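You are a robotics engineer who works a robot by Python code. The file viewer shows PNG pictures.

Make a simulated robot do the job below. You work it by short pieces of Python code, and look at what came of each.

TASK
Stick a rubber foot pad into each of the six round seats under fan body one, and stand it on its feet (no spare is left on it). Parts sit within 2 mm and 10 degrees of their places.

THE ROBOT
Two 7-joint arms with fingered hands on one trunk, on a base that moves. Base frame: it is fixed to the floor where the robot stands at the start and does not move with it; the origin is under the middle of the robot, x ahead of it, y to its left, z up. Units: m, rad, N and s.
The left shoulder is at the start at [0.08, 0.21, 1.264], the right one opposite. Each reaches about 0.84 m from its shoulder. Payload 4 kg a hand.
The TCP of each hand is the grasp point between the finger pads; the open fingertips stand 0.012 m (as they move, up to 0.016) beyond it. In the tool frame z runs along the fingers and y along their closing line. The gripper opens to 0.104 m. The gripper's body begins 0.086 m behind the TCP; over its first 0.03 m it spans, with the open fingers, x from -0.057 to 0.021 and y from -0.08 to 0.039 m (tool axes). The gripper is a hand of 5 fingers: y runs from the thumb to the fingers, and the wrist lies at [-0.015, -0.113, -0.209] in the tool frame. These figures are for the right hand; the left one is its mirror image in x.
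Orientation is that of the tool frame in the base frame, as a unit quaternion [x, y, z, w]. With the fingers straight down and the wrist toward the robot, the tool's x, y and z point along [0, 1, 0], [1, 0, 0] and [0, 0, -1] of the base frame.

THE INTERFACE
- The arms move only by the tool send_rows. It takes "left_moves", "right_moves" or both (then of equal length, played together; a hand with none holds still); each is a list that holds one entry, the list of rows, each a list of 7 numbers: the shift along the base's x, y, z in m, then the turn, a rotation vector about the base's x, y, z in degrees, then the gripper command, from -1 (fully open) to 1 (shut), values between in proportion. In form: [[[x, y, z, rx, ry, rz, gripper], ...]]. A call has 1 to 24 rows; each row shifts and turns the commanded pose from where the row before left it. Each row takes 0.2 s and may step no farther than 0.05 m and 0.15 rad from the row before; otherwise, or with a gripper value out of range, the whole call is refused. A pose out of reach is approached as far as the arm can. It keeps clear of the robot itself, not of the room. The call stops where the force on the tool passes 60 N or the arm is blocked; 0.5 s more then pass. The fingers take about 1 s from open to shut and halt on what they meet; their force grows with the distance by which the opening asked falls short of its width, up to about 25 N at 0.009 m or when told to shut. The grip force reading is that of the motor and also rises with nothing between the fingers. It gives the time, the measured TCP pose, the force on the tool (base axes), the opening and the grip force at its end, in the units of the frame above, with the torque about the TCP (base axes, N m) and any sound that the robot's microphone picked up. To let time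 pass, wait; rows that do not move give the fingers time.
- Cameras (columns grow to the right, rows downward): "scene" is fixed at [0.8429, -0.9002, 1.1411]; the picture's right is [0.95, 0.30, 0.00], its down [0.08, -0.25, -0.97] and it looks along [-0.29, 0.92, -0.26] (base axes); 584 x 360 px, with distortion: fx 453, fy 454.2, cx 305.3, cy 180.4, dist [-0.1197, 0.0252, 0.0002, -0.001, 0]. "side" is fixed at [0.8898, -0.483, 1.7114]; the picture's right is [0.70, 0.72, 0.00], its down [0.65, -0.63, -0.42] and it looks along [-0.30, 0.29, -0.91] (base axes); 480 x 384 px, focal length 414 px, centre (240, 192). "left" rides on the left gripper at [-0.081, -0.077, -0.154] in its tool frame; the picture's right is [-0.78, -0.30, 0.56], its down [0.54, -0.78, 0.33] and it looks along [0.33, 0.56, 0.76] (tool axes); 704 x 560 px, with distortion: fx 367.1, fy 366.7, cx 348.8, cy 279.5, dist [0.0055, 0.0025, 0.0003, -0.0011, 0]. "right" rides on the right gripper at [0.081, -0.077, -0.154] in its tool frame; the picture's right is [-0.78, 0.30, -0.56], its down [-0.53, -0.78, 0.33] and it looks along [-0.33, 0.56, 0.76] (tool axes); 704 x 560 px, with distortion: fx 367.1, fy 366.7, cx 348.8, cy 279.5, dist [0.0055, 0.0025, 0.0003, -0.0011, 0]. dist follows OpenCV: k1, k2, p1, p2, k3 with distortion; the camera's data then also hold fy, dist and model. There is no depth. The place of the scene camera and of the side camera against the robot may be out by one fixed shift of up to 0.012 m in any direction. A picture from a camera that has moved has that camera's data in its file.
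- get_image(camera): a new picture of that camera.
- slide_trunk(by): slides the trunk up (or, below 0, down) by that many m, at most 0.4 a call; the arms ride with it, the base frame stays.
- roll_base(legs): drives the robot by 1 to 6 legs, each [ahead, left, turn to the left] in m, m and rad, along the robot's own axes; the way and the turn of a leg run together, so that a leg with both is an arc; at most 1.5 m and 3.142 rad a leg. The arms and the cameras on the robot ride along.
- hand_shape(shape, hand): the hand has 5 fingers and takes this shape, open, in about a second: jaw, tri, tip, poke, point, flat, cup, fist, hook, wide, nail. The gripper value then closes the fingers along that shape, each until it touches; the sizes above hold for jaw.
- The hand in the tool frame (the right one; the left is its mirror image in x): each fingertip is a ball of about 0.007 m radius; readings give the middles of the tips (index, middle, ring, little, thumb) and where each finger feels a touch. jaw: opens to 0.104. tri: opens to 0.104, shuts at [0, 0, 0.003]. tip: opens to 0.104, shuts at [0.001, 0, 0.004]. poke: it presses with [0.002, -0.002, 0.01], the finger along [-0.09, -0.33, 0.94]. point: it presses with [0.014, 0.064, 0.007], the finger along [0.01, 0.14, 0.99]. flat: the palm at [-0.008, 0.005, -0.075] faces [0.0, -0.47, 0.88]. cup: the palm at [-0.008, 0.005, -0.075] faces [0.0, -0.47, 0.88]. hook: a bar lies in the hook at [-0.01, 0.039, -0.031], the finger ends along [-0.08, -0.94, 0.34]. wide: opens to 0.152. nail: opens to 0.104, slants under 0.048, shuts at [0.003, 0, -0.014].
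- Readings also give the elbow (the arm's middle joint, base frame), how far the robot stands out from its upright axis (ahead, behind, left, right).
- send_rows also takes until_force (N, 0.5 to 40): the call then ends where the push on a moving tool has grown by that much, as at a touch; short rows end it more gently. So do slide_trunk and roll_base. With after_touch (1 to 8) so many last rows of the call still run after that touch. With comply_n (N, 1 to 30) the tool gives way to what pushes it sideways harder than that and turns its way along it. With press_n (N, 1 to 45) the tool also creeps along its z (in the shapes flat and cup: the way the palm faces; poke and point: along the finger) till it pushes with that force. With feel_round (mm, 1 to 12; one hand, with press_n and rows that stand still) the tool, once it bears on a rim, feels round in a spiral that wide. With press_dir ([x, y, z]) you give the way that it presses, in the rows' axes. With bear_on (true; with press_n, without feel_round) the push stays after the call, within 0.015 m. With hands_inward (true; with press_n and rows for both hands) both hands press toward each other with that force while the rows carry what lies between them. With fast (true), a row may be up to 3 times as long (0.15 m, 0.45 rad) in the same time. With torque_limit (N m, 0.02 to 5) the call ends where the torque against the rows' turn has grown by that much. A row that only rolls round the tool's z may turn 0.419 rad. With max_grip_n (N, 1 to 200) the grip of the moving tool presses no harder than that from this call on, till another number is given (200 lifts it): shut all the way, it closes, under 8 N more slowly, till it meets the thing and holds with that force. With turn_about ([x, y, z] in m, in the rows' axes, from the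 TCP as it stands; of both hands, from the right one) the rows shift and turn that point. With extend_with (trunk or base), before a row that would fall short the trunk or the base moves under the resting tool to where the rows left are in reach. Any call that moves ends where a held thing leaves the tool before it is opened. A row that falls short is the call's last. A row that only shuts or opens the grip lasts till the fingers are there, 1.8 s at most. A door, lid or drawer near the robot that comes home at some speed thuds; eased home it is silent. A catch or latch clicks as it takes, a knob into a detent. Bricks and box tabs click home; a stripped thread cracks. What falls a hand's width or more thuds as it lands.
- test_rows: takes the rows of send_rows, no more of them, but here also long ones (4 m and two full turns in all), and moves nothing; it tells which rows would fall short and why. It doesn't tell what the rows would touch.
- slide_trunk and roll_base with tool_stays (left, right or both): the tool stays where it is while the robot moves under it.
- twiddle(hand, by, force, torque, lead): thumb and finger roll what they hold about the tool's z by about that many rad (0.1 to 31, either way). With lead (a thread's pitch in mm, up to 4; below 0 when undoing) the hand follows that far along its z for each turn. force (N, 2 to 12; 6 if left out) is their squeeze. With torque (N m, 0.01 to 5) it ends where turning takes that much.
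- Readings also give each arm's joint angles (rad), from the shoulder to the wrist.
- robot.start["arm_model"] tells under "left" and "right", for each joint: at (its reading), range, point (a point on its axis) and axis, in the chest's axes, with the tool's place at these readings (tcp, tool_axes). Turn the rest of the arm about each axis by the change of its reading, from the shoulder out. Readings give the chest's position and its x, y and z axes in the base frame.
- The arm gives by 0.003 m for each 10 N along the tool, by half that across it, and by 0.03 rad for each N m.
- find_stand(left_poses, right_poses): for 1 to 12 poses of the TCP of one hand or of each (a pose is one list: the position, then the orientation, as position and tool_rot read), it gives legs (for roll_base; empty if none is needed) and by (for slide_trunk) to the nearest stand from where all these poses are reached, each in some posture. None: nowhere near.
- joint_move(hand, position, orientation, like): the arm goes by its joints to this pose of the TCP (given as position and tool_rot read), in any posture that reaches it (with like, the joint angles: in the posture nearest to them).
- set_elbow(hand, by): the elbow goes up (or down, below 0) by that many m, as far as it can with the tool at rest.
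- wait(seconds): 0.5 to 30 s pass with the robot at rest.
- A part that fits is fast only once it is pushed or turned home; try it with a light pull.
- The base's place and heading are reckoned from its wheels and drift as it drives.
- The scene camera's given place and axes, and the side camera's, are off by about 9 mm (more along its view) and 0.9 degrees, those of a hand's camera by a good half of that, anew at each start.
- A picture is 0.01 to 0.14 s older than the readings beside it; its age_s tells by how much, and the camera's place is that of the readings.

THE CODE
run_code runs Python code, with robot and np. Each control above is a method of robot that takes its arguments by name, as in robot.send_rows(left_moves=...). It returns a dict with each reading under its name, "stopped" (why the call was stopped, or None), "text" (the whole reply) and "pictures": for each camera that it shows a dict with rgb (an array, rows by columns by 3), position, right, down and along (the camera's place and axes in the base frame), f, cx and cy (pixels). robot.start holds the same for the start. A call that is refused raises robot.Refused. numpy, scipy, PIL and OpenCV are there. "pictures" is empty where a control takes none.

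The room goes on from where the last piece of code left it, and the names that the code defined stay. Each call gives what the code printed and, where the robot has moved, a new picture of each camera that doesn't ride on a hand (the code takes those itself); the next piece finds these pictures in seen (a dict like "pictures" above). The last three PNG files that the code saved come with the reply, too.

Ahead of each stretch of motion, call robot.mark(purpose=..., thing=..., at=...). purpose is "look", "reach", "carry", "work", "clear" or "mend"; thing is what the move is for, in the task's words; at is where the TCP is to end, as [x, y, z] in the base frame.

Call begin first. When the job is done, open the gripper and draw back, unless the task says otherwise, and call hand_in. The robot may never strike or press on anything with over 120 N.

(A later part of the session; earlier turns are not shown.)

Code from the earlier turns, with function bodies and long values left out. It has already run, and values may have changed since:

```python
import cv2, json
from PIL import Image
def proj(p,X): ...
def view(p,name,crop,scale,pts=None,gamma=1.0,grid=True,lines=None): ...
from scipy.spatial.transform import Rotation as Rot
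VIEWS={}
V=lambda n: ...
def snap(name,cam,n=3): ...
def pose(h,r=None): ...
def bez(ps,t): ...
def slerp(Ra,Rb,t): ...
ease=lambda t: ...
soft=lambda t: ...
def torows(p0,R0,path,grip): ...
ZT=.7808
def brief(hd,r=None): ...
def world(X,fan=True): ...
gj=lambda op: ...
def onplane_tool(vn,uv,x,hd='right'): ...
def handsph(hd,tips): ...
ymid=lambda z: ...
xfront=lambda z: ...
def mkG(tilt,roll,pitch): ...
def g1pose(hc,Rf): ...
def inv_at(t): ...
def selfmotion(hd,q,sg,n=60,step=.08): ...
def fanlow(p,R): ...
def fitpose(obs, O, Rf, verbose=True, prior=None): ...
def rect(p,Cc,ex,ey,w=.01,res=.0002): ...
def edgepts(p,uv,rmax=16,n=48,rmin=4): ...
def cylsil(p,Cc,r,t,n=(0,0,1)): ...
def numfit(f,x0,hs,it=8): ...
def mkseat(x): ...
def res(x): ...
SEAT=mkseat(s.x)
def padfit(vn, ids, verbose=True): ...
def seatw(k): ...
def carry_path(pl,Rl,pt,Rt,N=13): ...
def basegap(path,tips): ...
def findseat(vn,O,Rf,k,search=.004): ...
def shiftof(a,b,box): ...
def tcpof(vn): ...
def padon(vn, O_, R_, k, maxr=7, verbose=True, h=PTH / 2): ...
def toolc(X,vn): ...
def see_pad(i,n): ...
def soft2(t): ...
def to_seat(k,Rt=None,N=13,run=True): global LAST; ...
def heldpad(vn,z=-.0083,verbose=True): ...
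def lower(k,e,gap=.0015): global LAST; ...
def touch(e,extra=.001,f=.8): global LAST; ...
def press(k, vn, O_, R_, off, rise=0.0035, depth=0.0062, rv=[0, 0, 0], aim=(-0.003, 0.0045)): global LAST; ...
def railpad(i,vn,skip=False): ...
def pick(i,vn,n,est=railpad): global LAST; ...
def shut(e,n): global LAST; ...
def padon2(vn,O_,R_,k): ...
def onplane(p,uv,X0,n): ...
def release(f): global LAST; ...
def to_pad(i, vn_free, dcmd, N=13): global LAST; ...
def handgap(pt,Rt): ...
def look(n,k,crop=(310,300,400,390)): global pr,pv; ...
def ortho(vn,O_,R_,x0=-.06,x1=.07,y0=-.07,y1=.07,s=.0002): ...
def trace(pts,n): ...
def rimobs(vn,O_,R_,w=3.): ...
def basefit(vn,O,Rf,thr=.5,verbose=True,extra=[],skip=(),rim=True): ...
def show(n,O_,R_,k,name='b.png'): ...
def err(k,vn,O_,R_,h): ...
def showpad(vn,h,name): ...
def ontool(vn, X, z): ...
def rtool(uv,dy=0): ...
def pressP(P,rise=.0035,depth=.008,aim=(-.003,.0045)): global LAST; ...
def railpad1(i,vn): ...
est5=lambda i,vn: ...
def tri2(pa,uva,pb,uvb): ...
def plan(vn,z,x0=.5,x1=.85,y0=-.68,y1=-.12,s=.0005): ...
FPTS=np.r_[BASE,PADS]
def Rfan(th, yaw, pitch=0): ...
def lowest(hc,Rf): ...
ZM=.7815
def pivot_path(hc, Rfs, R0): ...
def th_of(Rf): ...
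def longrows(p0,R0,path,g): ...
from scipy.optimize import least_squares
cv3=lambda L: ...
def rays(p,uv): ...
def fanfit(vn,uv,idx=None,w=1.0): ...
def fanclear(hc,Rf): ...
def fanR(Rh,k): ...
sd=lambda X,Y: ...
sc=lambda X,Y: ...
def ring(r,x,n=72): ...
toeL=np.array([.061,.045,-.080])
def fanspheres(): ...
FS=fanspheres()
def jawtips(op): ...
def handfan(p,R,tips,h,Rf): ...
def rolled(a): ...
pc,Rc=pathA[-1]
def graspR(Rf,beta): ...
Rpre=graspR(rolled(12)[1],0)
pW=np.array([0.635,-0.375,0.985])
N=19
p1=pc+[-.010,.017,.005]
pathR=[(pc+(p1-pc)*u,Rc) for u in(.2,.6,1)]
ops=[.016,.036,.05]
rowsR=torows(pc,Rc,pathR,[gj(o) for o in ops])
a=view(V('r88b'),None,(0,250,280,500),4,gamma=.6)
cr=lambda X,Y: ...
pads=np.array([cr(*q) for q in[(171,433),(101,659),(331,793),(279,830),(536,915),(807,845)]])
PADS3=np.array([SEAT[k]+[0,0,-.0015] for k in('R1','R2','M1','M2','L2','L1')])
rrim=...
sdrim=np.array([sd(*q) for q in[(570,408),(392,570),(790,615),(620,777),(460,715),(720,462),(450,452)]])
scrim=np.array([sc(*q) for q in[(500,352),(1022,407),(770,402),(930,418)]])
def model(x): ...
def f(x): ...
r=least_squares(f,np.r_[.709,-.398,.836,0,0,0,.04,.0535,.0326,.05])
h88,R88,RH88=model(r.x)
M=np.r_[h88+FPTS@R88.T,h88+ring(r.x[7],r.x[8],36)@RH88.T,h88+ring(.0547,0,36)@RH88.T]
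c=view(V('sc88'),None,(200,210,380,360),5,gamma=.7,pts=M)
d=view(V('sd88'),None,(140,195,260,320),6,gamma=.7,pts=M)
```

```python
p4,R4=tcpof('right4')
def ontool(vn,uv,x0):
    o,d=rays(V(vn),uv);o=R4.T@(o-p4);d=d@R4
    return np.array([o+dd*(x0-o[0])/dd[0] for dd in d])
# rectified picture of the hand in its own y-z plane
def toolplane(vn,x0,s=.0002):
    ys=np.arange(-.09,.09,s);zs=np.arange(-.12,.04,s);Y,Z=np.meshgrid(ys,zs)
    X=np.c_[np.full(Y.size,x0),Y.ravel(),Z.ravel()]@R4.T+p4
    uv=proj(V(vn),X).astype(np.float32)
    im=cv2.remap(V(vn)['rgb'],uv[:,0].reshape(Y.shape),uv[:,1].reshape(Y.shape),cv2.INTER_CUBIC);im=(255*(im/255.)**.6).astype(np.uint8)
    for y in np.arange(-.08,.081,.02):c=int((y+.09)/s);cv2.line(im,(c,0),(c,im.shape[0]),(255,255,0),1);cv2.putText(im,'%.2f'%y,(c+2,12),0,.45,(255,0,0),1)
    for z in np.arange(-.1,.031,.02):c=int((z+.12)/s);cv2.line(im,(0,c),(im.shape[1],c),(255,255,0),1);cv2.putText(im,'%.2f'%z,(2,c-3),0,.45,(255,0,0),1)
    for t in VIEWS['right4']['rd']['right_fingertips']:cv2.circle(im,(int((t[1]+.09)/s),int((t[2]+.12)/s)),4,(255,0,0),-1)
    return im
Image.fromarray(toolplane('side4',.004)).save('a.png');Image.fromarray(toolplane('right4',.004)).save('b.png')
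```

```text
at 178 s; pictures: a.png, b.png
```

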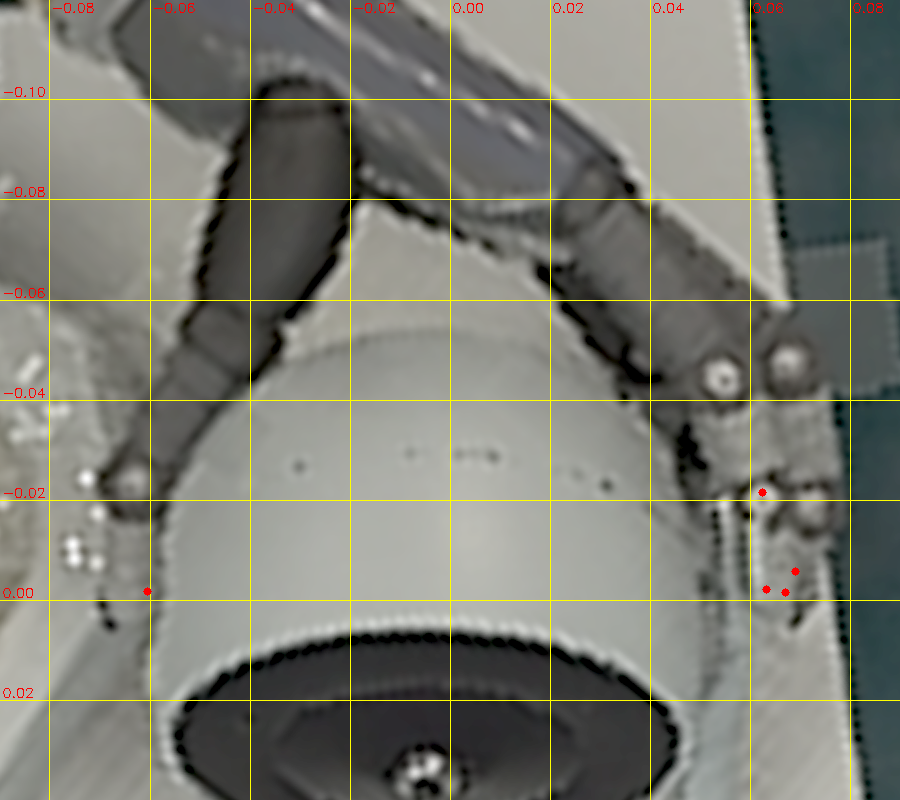

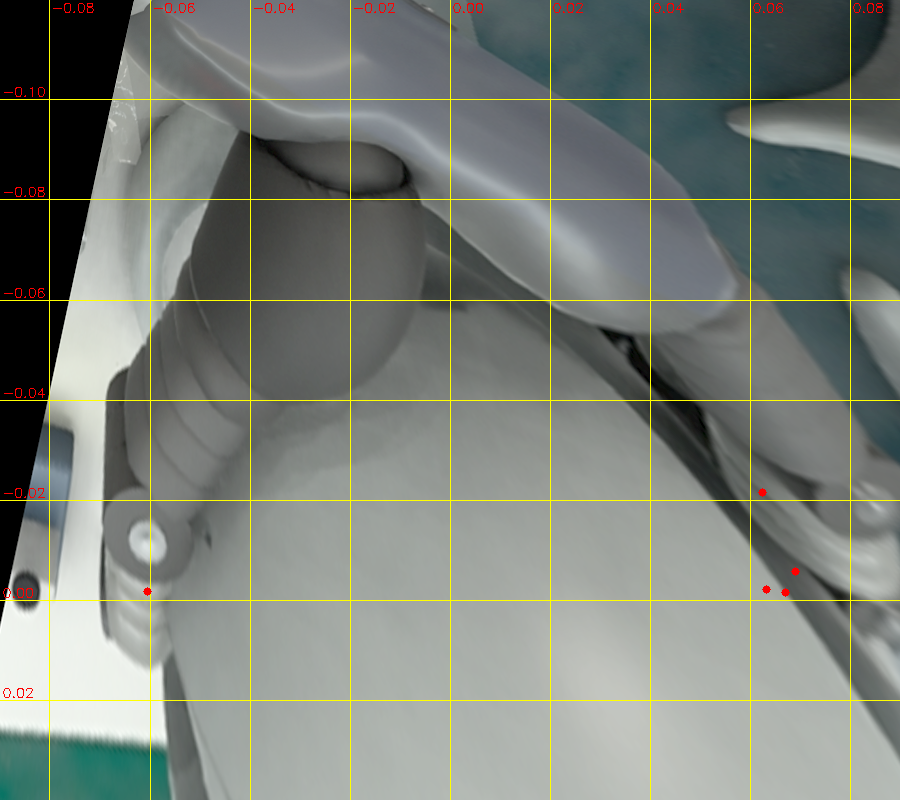

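```python
def widesph(op):
    # spheres of the right hand in the shape wide; op: distance between the tips' middles
    e=(op-.124)/2;S_=[]
    for x,dz,dy in((.006,0,0),(-.011,0,.002),(-.028,-.004,.002),(-.044,-.02,0)):
        js=np.array([(x,.028,-.081+dz*.3,.011),(x,.054+e*.55+dy,-.044+dz*.6-e*.35,.009),(x,.062+e*.82+dy,-.021+dz-e*.5,.0075),(x,.0632+e+dy,-.002+dz-e*.6,.0065)])
        for a,b in zip(js[:-1],js[1:]):
            for u in np.linspace(0,1,5):S_.append(a+(b-a)*u)
    js=np.array([(.001,-.032,-.095,.014),(.001,-.036-e*.15,-.075,.016),(.001,-.046-e*.4,-.05-e*.2,.010),(.001,-.0625-e*.8,-.023-e*.5,.008),(.001,-.0608-e,-.002-e*.6,.0065)])
    for a,b in zip(js[:-1],js[1:]):
        for u in np.linspace(0,1,5):S_.append(a+(b-a)*u)
    for x in (.006,-.017,-.041):
        for y,z in((.010,-.090),(-.012,-.102),(-.035,-.115),(-.052,-.12)):S_.append((x,y,z,.016))
    for u in np.linspace(0,1,6):S_.append((-.015,-.055-.058*u,-.13-.079*u,.036+.01*u))
    S_.append((.081,-.077,-.154,.022));S_.append((.05,-.077,-.157,.01))
    return np.array(S_,float)
def head2(X,h,Rf):
    q=(X-h)@Rf;x=q[:,0];rr=np.hypot(q[:,1],q[:,2])
    dside=np.where(x<0,np.hypot(rr,x)-.0547,rr-(.0547-.0029*(np.minimum(x,.0304)/.0304)**2));dx=x-.0304
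    return np.where((dx>0)&(dside>0),np.hypot(dx,dside),np.maximum(dx,dside))
def chk(p,R,op,h,Rf,m=1):
    S_=widesph(op)*[m,1,1,1];X=S_[:,:3]@R.T+p
    dh=head2(X,h,Rf)-S_[:,3];D=np.linalg.norm(X[:,None]-(h+FS[:,:3]@Rf.T)[None],axis=2)-S_[:,3:]-FS[:,3]
    w=world(X,False);w['bench']=np.where(X[:,0]>.556,X[:,2]-ZT,np.hypot(.556-X[:,0],np.maximum(X[:,2]-ZT,0)))
    o={k:(round(float((v-S_[:,3]).min()),4),int((v-S_[:,3]).argmin())) for k,v in w.items() if k in('bench','nest','fan2','sheet')}
    o['head']=(round(float(dh.min()),4),int(dh.argmin()));o['base']=(round(float(D.min()),4),int(np.unravel_index(D.argmin(),D.shape)[0]))
    return o
for b in(4,-4):
    Rt=graspR(np.eye(3),b);print(b,'finger tips x',(Rt@[0,.06,0])[0],'z axis',Rt[:,2].round(2))
BETA=4 if (graspR(np.eye(3),4)@[0,.06,0])[0]<0 else -4
RT2=graspR(np.eye(3),BETA)
GH=np.array([.0094,0,0])-RT2@[-.004,.0012,-.002]     # TCP in the fan frame
print(BETA,GH.round(4))
PG,RG=h88+R88@GH,R88@RT2
print(PG.round(4),RG.round(2),chk(PG,RG,.1215,h88,R88),chk(PG,RG,.145,h88,R88))
HU=np.array([.667,-.398,ZM+.0855]);RU=Rfan(180,-8,0)
def uppath(h0,R0,N=20,gap=.006):
    out=[]
    for t in np.linspace(0,1,N+1)[1:]:
        u=soft(t);Rf=slerp(R0,RU,u);h=h0+(HU-h0)*u
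        low=min((FPTS@Rf.T)[:,2].min(),-.0548);h[2]=ZM+gap-low
        out.append((h,Rf))
    return out
up=uppath(h88,R88)
for h,Rf in up[1::2]:print(h.round(3),fanclear(h,Rf)['nest'],chk(h+Rf@GH,Rf@RT2,.1215,h,Rf))
print('down',chk(HU+RU@GH,RU@RT2,.1215,HU,RU),chk(HU+RU@GH,RU@RT2,.14,HU,RU))
for hd in('right','left'):
    p0,R0=pose(hd)
    pre=PG-RG[:,2]*.06
    pth=[(p0+(pre-p0)*u,slerp(R0,RG,u)) for u in np.linspace(0,1,7)[1:]]+[(PG,RG)]+[(h+Rf@GH,Rf@RT2) for h,Rf in up[1::2]]+[(HU+RU@GH-RU@RT2[:,2]*.08,RU@RT2)]
    print(hd,robot.test_rows(**{hd+'_moves':[longrows(p0,R0,pth,-1)]})['text'])
```

```text
4 finger tips x -0.004185388424647518 z axis [-1.    0.   -0.07]
-4 finger tips x 0.004185388424647518 z axis [-1.    0.    0.07]
4 [ 0.0075 -0.004  -0.0013]
[ 0.7035 -0.3884  0.8412] [[ 0.18  0.98 -0.07]
 [ 0.92 -0.19 -0.35]
 [-0.36 -0.   -0.93]] {'bench': (0.0527, 14), 'nest': (0.074, 11), 'sheet': (0.093, 79), 'fan2': (0.1417, 59), 'head': (0.0002, 79), 'base': (0.0221, 79)} {'bench': (0.0593, 14), 'nest': (0.0786, 8), 'sheet': (0.0908, 79), 'fan2': (0.1466, 59), 'head': (0.0097, 7), 'base': (0.0275, 79)}
[ 0.702 -0.395  0.848] 0.0285 {'bench': (0.0617, 79), 'nest': (0.0798, 14), 'sheet': (0.0973, 79), 'fan2': (0.1463, 59), 'head': (0.0002, 79), 'base': (0.0221, 79)}
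[ 0.698 -0.395  0.858] 0.0329 {'bench': (0.0631, 79), 'nest': (0.0844, 79), 'sheet': (0.0987, 79), 'fan2': (0.1516, 59), 'head': (0.0002, 79), 'base': (0.0221, 79)}
[ 0.695 -0.396  0.867] 0.0383 {'bench': (0.0633, 79), 'nest': (0.0875, 79), 'sheet': (0.0997, 79), 'fan2': (0.1584, 59), 'head': (0.0002, 79), 'base': (0.0221, 79)}
[ 0.69  -0.396  0.875] 0.0437 {'bench': (0.0616, 79), 'nest': (0.0894, 79), 'sheet': (0.1001, 79), 'fan2': (0.1643, 59), 'head': (0.0002, 79), 'base': (0.0221, 79)}
[ 0.686 -0.396  0.881] 0.0482 {'bench': (0.0576, 79), 'nest': (0.0897, 79), 'sheet': (0.0991, 77), 'fan2': (0.1675, 59), 'head': (0.0002, 79), 'base': (0.0221, 79)}
[ 0.681 -0.397  0.884] 0.0492 {'bench': (0.0522, 79), 'nest': (0.0888, 79), 'sheet': (0.0956, 74), 'fan2': (0.1677, 59), 'head': (0.0002, 79), 'base': (0.0221, 79)}
[ 0.677 -0.397  0.884] 0.0451 {'bench': (0.0453, 79), 'nest': (0.087, 79), 'sheet': (0.0726, 98), 'fan2': (0.165, 59), 'head': (0.0002, 79), 'base': (0.0221, 79)}
[ 0.673 -0.398  0.881] 0.0412 {'bench': (0.0377, 79), 'nest': (0.0851, 79), 'sheet': (0.0457, 98), 'fan2': (0.1611, 59), 'head': (0.0002, 79), 'base': (0.0221, 79)}
[ 0.669 -0.398  0.877] 0.0381 {'bench': (0.0306, 79), 'nest': (0.0837, 79), 'sheet': (0.0224, 98), 'fan2': (0.1571, 59), 'head': (0.0002, 79), 'base': (0.0221, 79)}
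[ 0.667 -0.398  0.873] 0.0358 {'bench': (0.0182, 92), 'nest': (0.0825, 79), 'sheet': (0.0061, 98), 'fan2': (0.154, 59), 'head': (0.0002, 79), 'base': (0.0221, 79)}
down {'bench': (0.0134, 92), 'nest': (0.0825, 79), 'sheet': (0.0015, 98), 'fan2': (0.1515, 59), 'head': (0.0002, 79), 'base': (0.0221, 79)} {'bench': (0.01, 74), 'nest': (0.0845, 79), 'sheet': (0.0015, 98), 'fan2': (0.1567, 59), 'head': (0.0077, 7), 'base': (0.0264, 79)}
right every row is in reach
right fingertips at the last pose, as now bent (base frame): [[0.59, -0.377, 0.93], [0.588, -0.394, 0.93], [0.582, -0.41, 0.932], [0.562, -0.421, 0.927], [0.579, -0.381, 0.812]]
left left hand would fall short: row 6, 7, 8, 9, 10, 11, 12, 13, 14, 15, 16, 17, 18 (row 6: the arm would meet the other arm; short by 0.007 m and 0.017 rad; another posture of the arm reaches the last pose; with extend_with the robot looks for a place from which the rows are in reach)
left fingertips at the last pose, as now bent (base frame): [[0.569, -0.383, 0.895], [0.536, -0.367, 0.871], [0.53, -0.35, 0.869], [0.525, -0.338, 0.868], [0.565, -0.383, 0.85]]
at 178 s; pictures: scene, side
```

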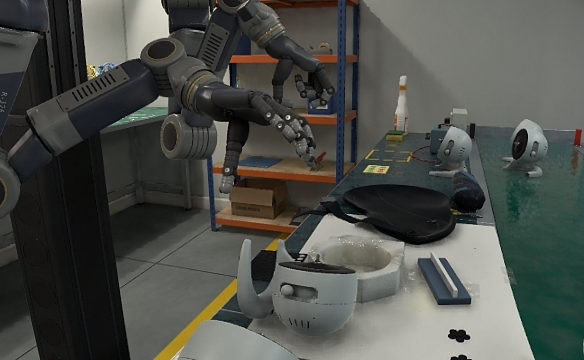

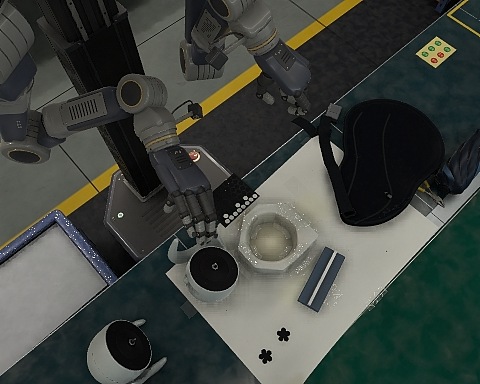

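```python
o,d=rays(V('side0'),[(201,201),(233,174),(259,196),(224,226)]);print('sheet',np.array([o+dd*(ZT-o[2])/dd[2] for dd in d]).round(3))
RU=Rfan(180,2,0)
print('down',chk(HU+RU@GH,RU@RT2,.14,HU,RU),'camera',(HU+RU@GH+RU@RT2@[.081,-.077,-.154]).round(3))
pc,Rc=pathR[-1]
pre=PG-RG[:,2]*.040
N=14;pathG=[]
for t in np.linspace(0,1,N+1)[1:]:
    u=soft(t);pathG.append((bez([pc,pc+[.04,.01,-.005],pre-RG[:,2]*.05,pre],u),slerp(Rc,RG,soft(min(1,t*1.2)))))
cs=[chk(p,R,.165,h88,R88) for p,R in pathG];print(min(c['head'] for c in cs),min(c['base'] for c in cs))
up=uppath(h88,R88)
pth=pathG[1::2]+[(PG,RG)]+[(h+Rf@GH,Rf@RT2) for h,Rf in up[1::2]]+[(HU+RU@GH-RU@RT2[:,2]*.08,RU@RT2)]
tx=robot.test_rows(right_moves=[longrows(pc,Rc,pth,-1)])['text'];print(tx)
assert 'every row is in reach' in tx
robot.mark(purpose='mend',thing='fan body one',at=[float(v) for v in PG])
LAST=robot.hand_shape(shape='wide',hand='right');brief('right')
gw=lambda op:1-2*op/.152
pm,Rm_=pose('right');print('drift',(pm-pc).round(4))
LAST=robot.send_rows(right_moves=[torows(pc,Rc,pathG,gw(.132))]);brief('right')
snap('sc89','scene');snap('sd89','side');snap('r89','right')
M=np.r_[h88+FPTS@R88.T,h88+ring(.0518,.0304,36)@R88.T,[h88+R88@[.0472,0,0]]]
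view(V('sc89'),'a.png',(200,160,420,360),5,gamma=.6)
view(V('sd89'),'b.png',(140,180,280,325),7,gamma=.6)
view(V('r89'),'c.png',(80,160,560,560),2.5,gamma=.6,pts=M)
```

```text
sheet [[ 0.545 -0.284  0.781]
 [ 0.546 -0.178  0.781]
 [ 0.633 -0.175  0.781]
 [ 0.629 -0.288  0.781]]
down {'bench': (0.01, 74), 'nest': (0.0879, 79), 'sheet': (0.0284, 98), 'fan2': (0.148, 88), 'head': (0.0077, 7), 'base': (0.0264, 79)} camera [ 0.498 -0.319  0.8  ]
(0.0365, 14) (0.0308, 79)
every row is in reach
right fingertips at the last pose, as now bent (base frame): [[0.586, -0.39, 0.928], [0.588, -0.407, 0.929], [0.585, -0.424, 0.93], [0.567, -0.439, 0.926], [0.576, -0.397, 0.81]]
t 178.9 stop None {'position': [0.6338, -0.3741, 0.984], 'tool_rot': [0.657, 0.68, -0.048, 0.323], 'wrist_force': [-0.3, -0.1, 0.1], 'ft_torque': [0.03, -0.02, 0.02], 'opening': 0.1519, 'grip_force': 0.0, 'fingertips': [[0.0061, 0.0819, -0.0139], [-0.0103, 0.082, -0.0121], [-0.0286, 0.0823, -0.015], [-0.0456, 0.0747, -0.034], [0.0005, -0.0832, -0.0141]], 'joint angles': [-0.466, -0.201, -0.382, 2.185, 2.054, 1.396, -2.723]} {}
drift [-0.0012  0.0009 -0.001 ]
t 182.1 stop None {'position': [0.7062, -0.3746, 0.8781], 'tool_rot': [0.757, 0.627, -0.142, 0.113], 'wrist_force': [0.8, 0.3, -0.4], 'ft_torque': [-0.01, 0.01, 0.0], 'opening': 0.1312, 'grip_force': 0.0, 'fingertips': [[0.0056, 0.073, -0.0056], [-0.0114, 0.0728, -0.0053], [-0.0272, 0.0736, -0.0094], [-0.0431, 0.0674, -0.027], [0.0004, -0.0738, -0.0059]], 'joint angles': [-0.319, 0.199, -0.227, 1.695, 2.529, 1.566, -2.641], "joints allow a turn about the tool's z of": [4.887, -0.349]} {}
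at 182 s; pictures: scene, side, a.png, b.png, c.png
```

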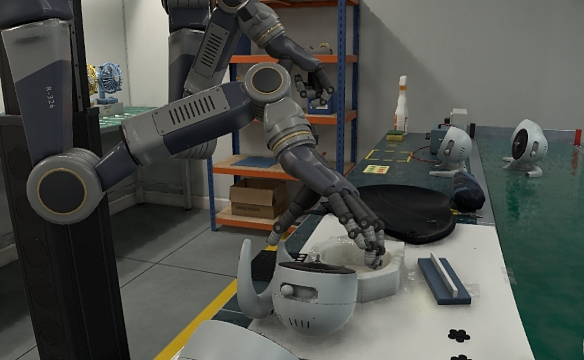

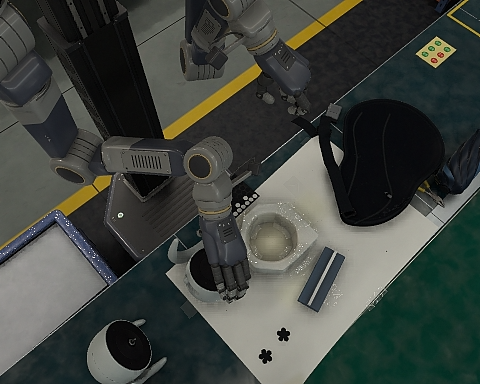

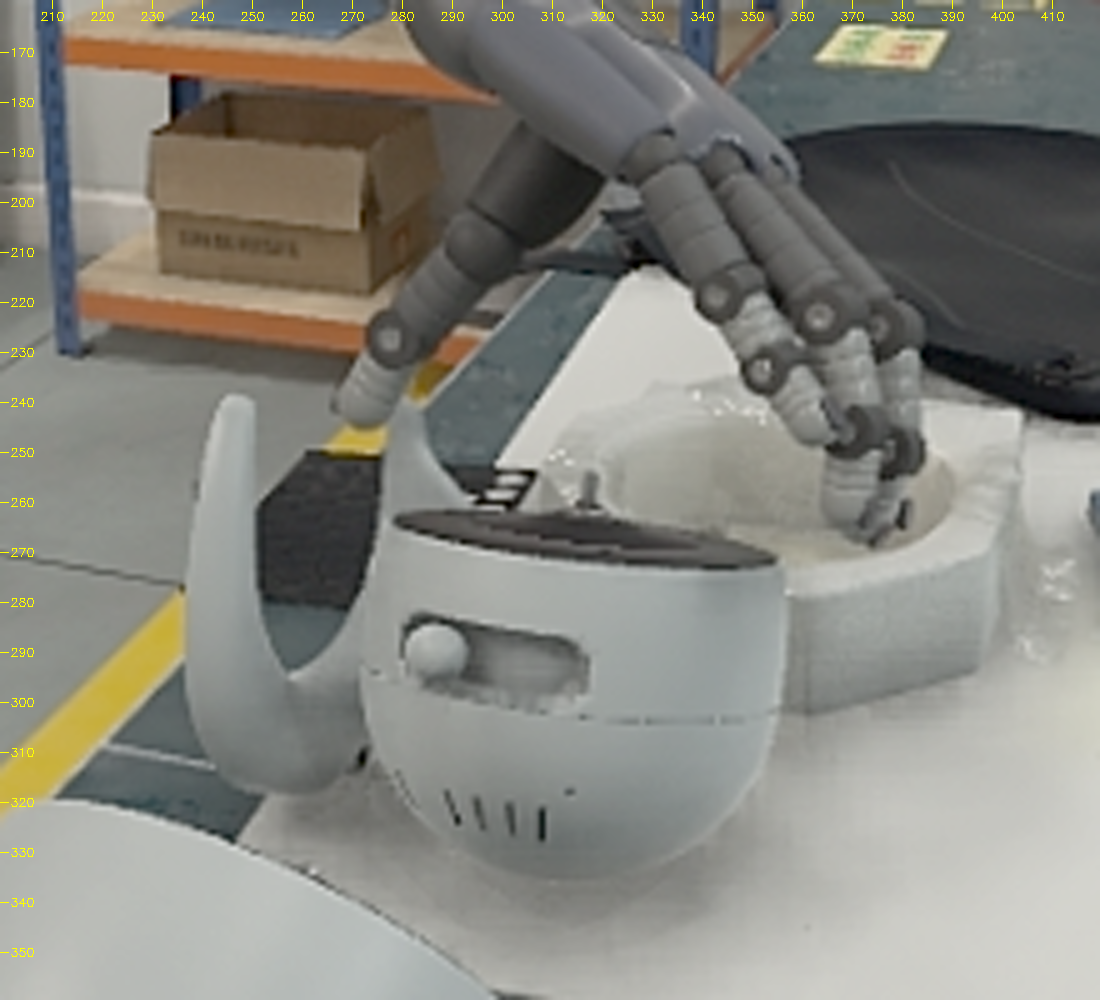

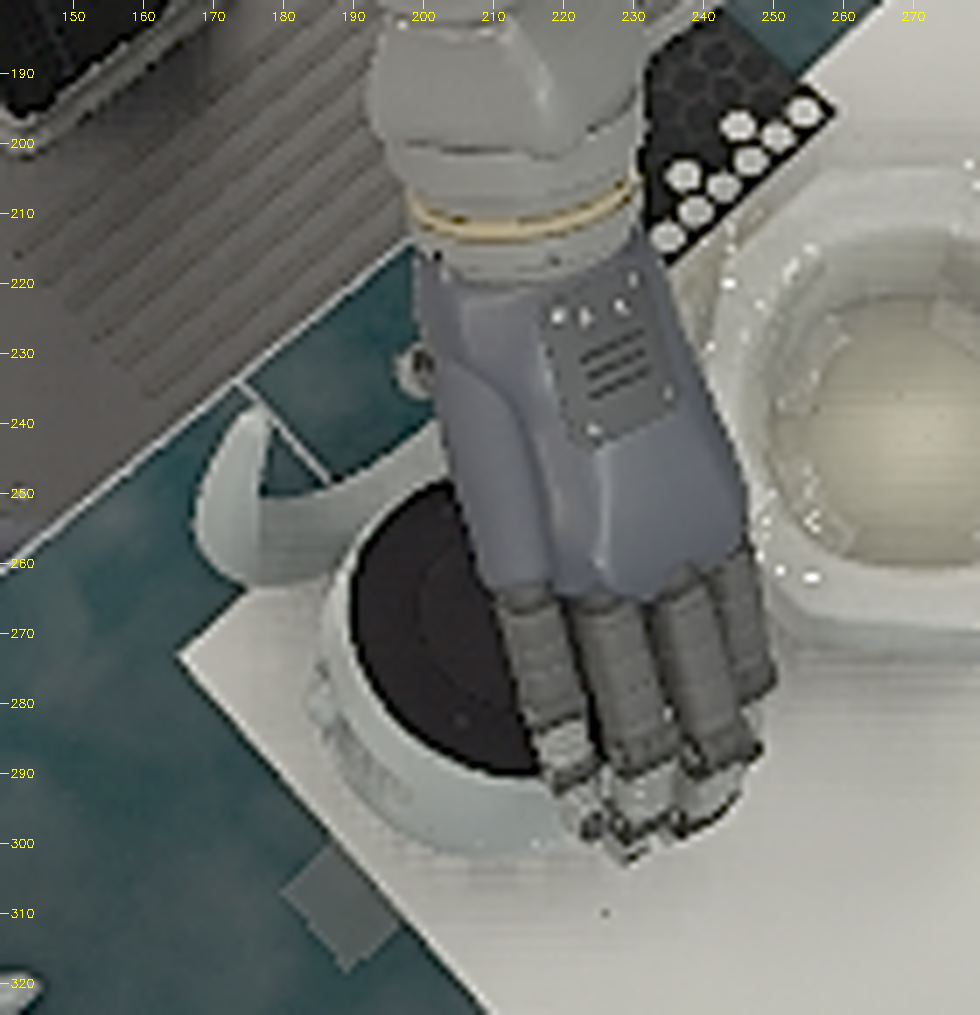

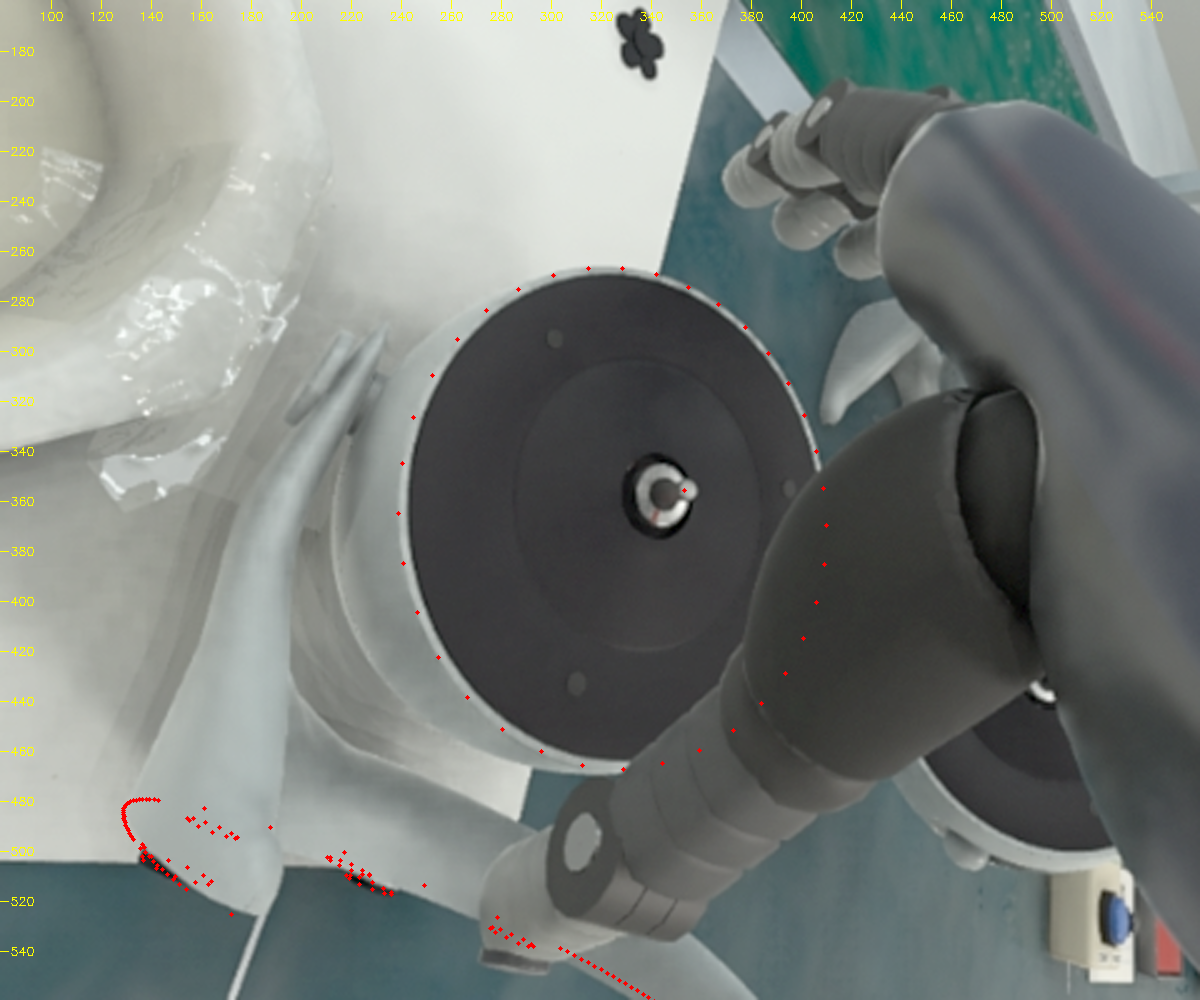

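```python
pc,Rc=pathG[-1]
p9,R9=tcpof('r89');print('cmd-actual',(pc-p9).round(4),np.degrees(Rot.from_matrix(Rc@R9.T).as_rotvec()).round(2))
PGc=PG+(pc-p9)*.7
N=6
pathD=[(pc+(PGc-pc)*soft(t),RG) for t in np.linspace(0,1,N+1)[1:]]+[(PGc,RG)]
rows=torows(pc,Rc,pathD,[gw(o) for o in(.131,.13,.128,.126,.124,.122)]+[1])
robot.mark(purpose='mend',thing='fan body one',at=[float(v) for v in PG])
LAST=robot.send_rows(right_moves=[rows],max_grip_n=18);brief('right')
snap('sc90','scene');snap('sd90','side');snap('r90','right')
view(V('sc90'),'a.png',(200,160,420,360),5,gamma=.6)
view(V('sd90'),'b.png',(140,180,280,325),7,gamma=.6)
view(V('r90'),'c.png',(80,160,560,560),2.5,gamma=.6,pts=M)
p0_,R0_=tcpof('r90')
print(((np.array(LAST['right_fingertips'])@R0_.T+p0_-h88)@R88).round(4))
```

```text
cmd-actual [-0.001  -0.0002  0.0019] [ 0.03 -0.14 -0.23]
t 184.7 stop None {'position': [0.7011, -0.3883, 0.843], 'tool_rot': [0.757, 0.627, -0.142, 0.113], 'wrist_force': [-1.5, 0.5, 2.1], 'ft_torque': [0.04, 0.1, 0.0], 'opening': 0.1104, 'grip_force': 17.7, 'fingertips': [[0.0056, 0.0623, 0.0], [-0.0113, 0.0629, 0.002], [-0.0275, 0.059, 0.0001], [-0.0429, 0.0557, -0.018], [0.0009, -0.0626, -0.0005]], 'touch': [[0.0061, 0.0514, -0.0246], [-0.0108, 0.0568, 0.0026], [-0.025, 0.0524, 0.0007], None, [0.0004, -0.05, -0.0175]], 'joint angles': [-0.291, 0.124, -0.211, 1.653, 2.52, 1.445, -2.609], "joints allow a turn about the tool's z of": [5.236, -0.175]} {}
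[[ 0.0049 -0.0085  0.0599]
 [ 0.003   0.0084  0.0604]
 [ 0.0052  0.0246  0.0568]
 [ 0.0235  0.0399  0.0549]
 [ 0.0144 -0.0031 -0.0646]]
at 185 s; pictures: scene, side, a.png, b.png, c.png
```

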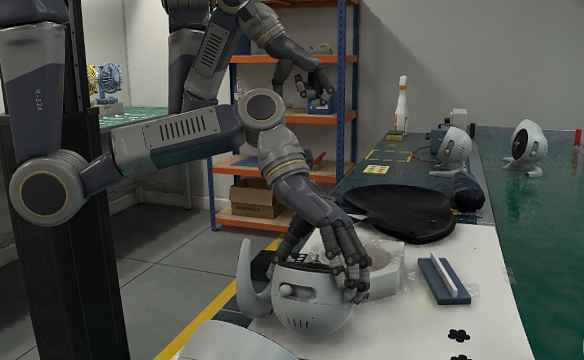

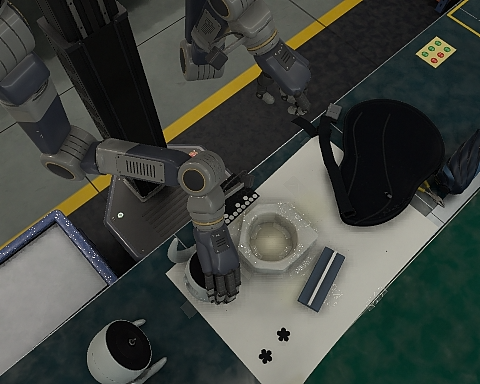

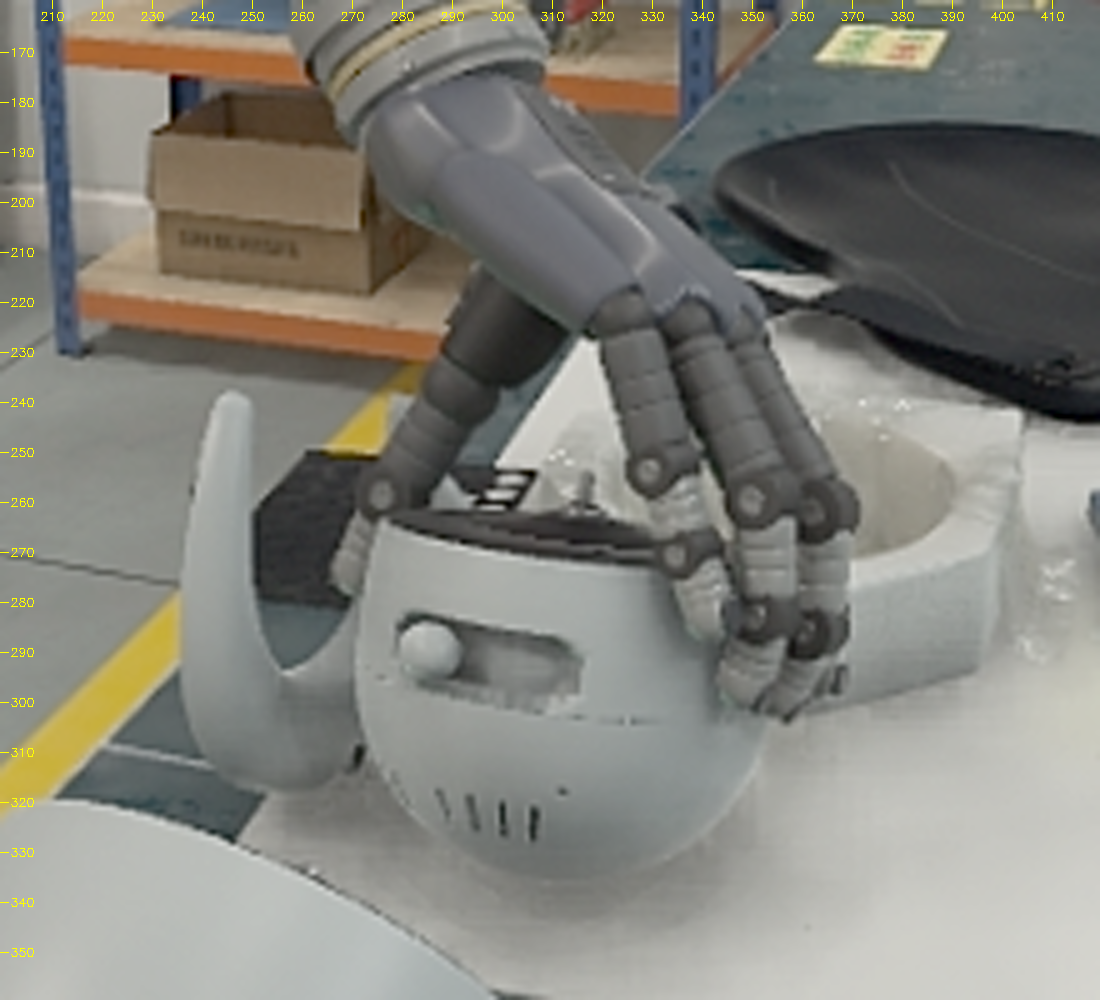

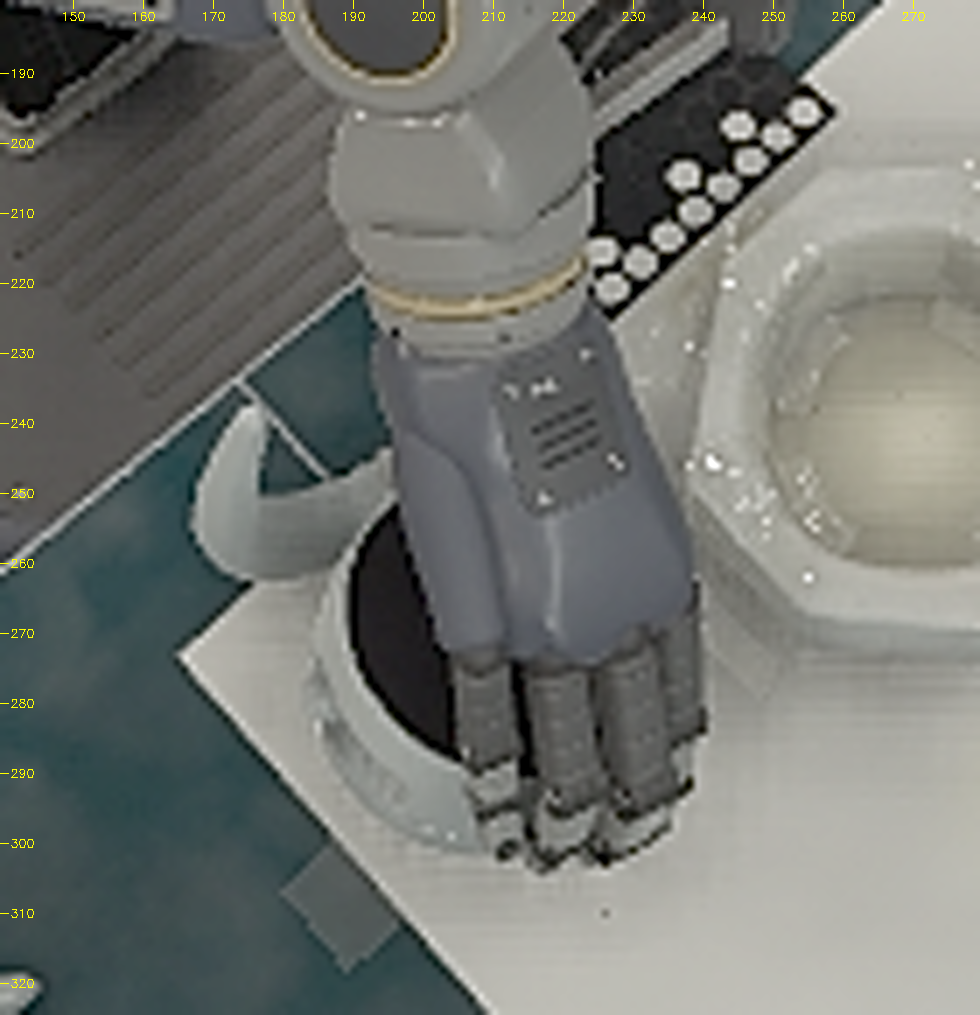

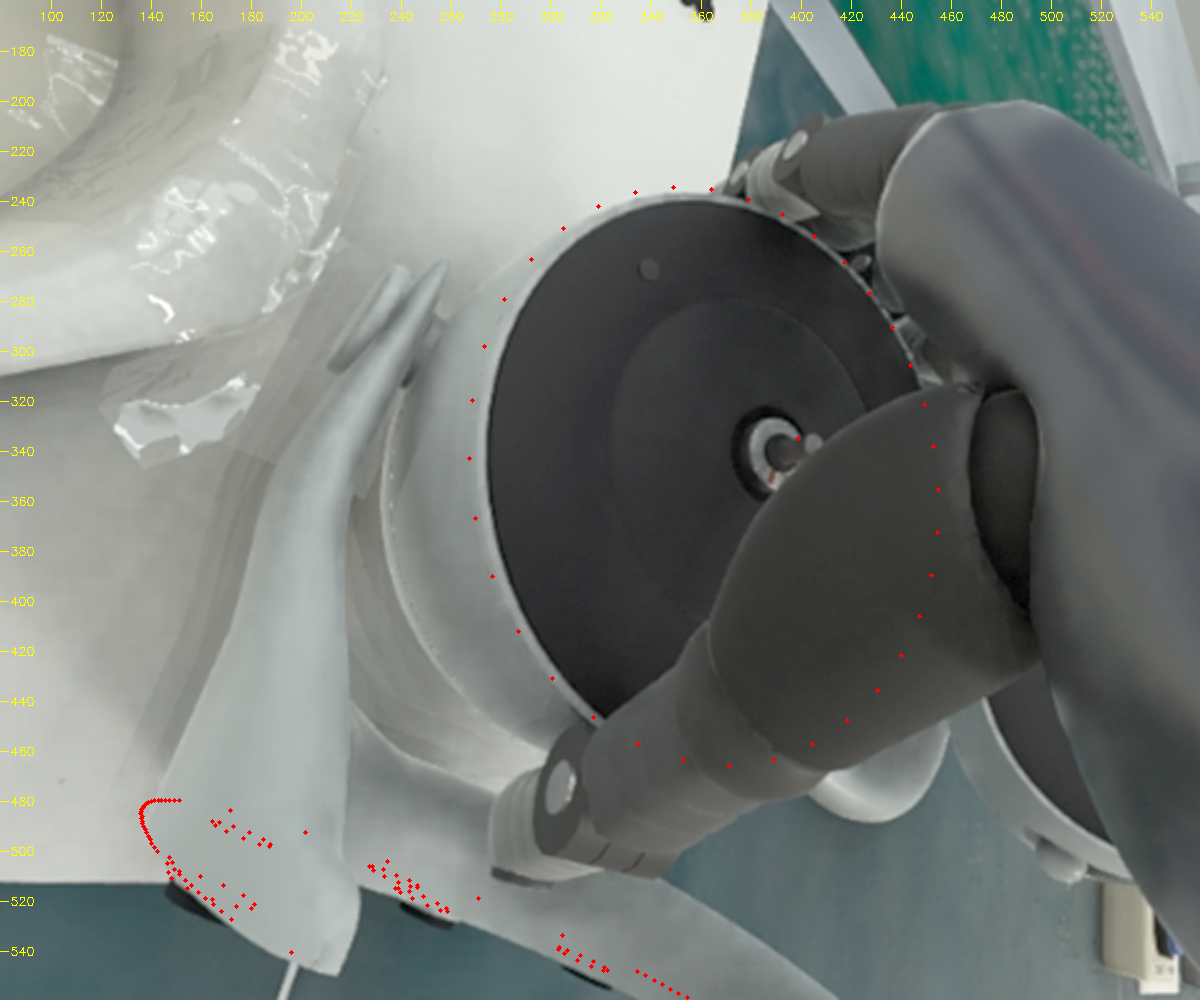

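```python
pc,Rc=pathD[-1]
pathL=[(pc+[0,0,z],Rc) for z in(.002,.0055,.008)]
robot.mark(purpose='mend',thing='fan body one',at=[float(v) for v in HU+RU@GH])
LAST=robot.send_rows(right_moves=[torows(pc,Rc,pathL,1)]);brief('right')
snap('r91','right');snap('sc91','scene')
LAST=robot.wait(seconds=0.7);brief('right')
snap('r92','right');snap('sc92','scene');snap('sd92','side')
def track(va,vb,uvs,w=11):
    A_=cv2.cvtColor(VIEWS[va]['rgb'],cv2.COLOR_RGB2GRAY);B_=cv2.cvtColor(VIEWS[vb]['rgb'],cv2.COLOR_RGB2GRAY)
    p,st,er=cv2.calcOpticalFlowPyrLK(A_,B_,np.array(uvs,np.float32).reshape(-1,1,2),None,winSize=(2*w+1,2*w+1),maxLevel=2)
    return (p[:,0]-np.array(uvs)).round(2).tolist()
uvs=[(339,267),(385,338),(158,520),(250,526),(214,548)]
print('90->91',track('r90','r91',uvs,8));print('91->92',track('r91','r92',uvs,8))
view(V('sc92'),'a.png',(200,160,420,360),5,gamma=.6)
view(V('r91'),'b.png',(80,160,560,560),2.5,gamma=.6)
view(V('r92'),'c.png',(80,160,560,560),2.5,gamma=.6)
```

```text
t 185.7 stop None {'position': [0.7017, -0.3873, 0.8494], 'tool_rot': [0.757, 0.628, -0.142, 0.114], 'wrist_force': [-0.8, 0.2, -2.6], 'ft_torque': [0.01, -0.03, -0.02], 'opening': 0.1029, 'grip_force': 18.3, 'fingertips': [[0.0065, 0.0625, 0.0005], [-0.0113, 0.0629, 0.002], [-0.0281, 0.0568, 0.0014], [-0.044, 0.0567, -0.0187], [-0.0005, -0.0578, 0.0025]], 'touch': [[0.0059, 0.0515, -0.021], [-0.0114, 0.0569, 0.0027], [-0.026, 0.053, 0.0023], None, [0.0017, -0.0496, -0.0146]], 'joint angles': [-0.293, 0.129, -0.213, 1.669, 2.52, 1.463, -2.618], "joints allow a turn about the tool's z of": [5.061, -0.175]} {}
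t 186.4 stop None {'position': [0.7018, -0.3872, 0.8496], 'tool_rot': [0.757, 0.628, -0.142, 0.114], 'wrist_force': [0.0, -0.2, -2.9], 'mean force': [-0.08, -0.34, -3.52], 'ft_torque': [0.02, -0.03, 0.01], 'opening': 0.1019, 'grip_force': 17.9, 'fingertips': [[0.0065, 0.0625, 0.0005], [-0.0109, 0.062, 0.0027], [-0.0281, 0.0568, 0.0014], [-0.044, 0.0567, -0.0187], [-0.0001, -0.0573, 0.0023]], 'touch': [[0.0055, 0.0521, -0.0212], [-0.011, 0.0575, 0.0027], [-0.0262, 0.053, 0.001], None, [0.0007, -0.0492, -0.0138]], 'joint angles': [-0.293, 0.129, -0.213, 1.669, 2.52, 1.463, -2.618]} {}
90->91 [[0.73, -0.77], [-3.11, 0.22], [6.52, -13.5], [-7.94, -10.34], [2.2, -17.09]]
91->92 [[1.1, 0.57], [0.57, 0.21], [-208.29, -123.21], [-0.66, -0.17], [6.08, 1.56]]
at 186 s; pictures: scene, side, a.png, b.png, c.png
```

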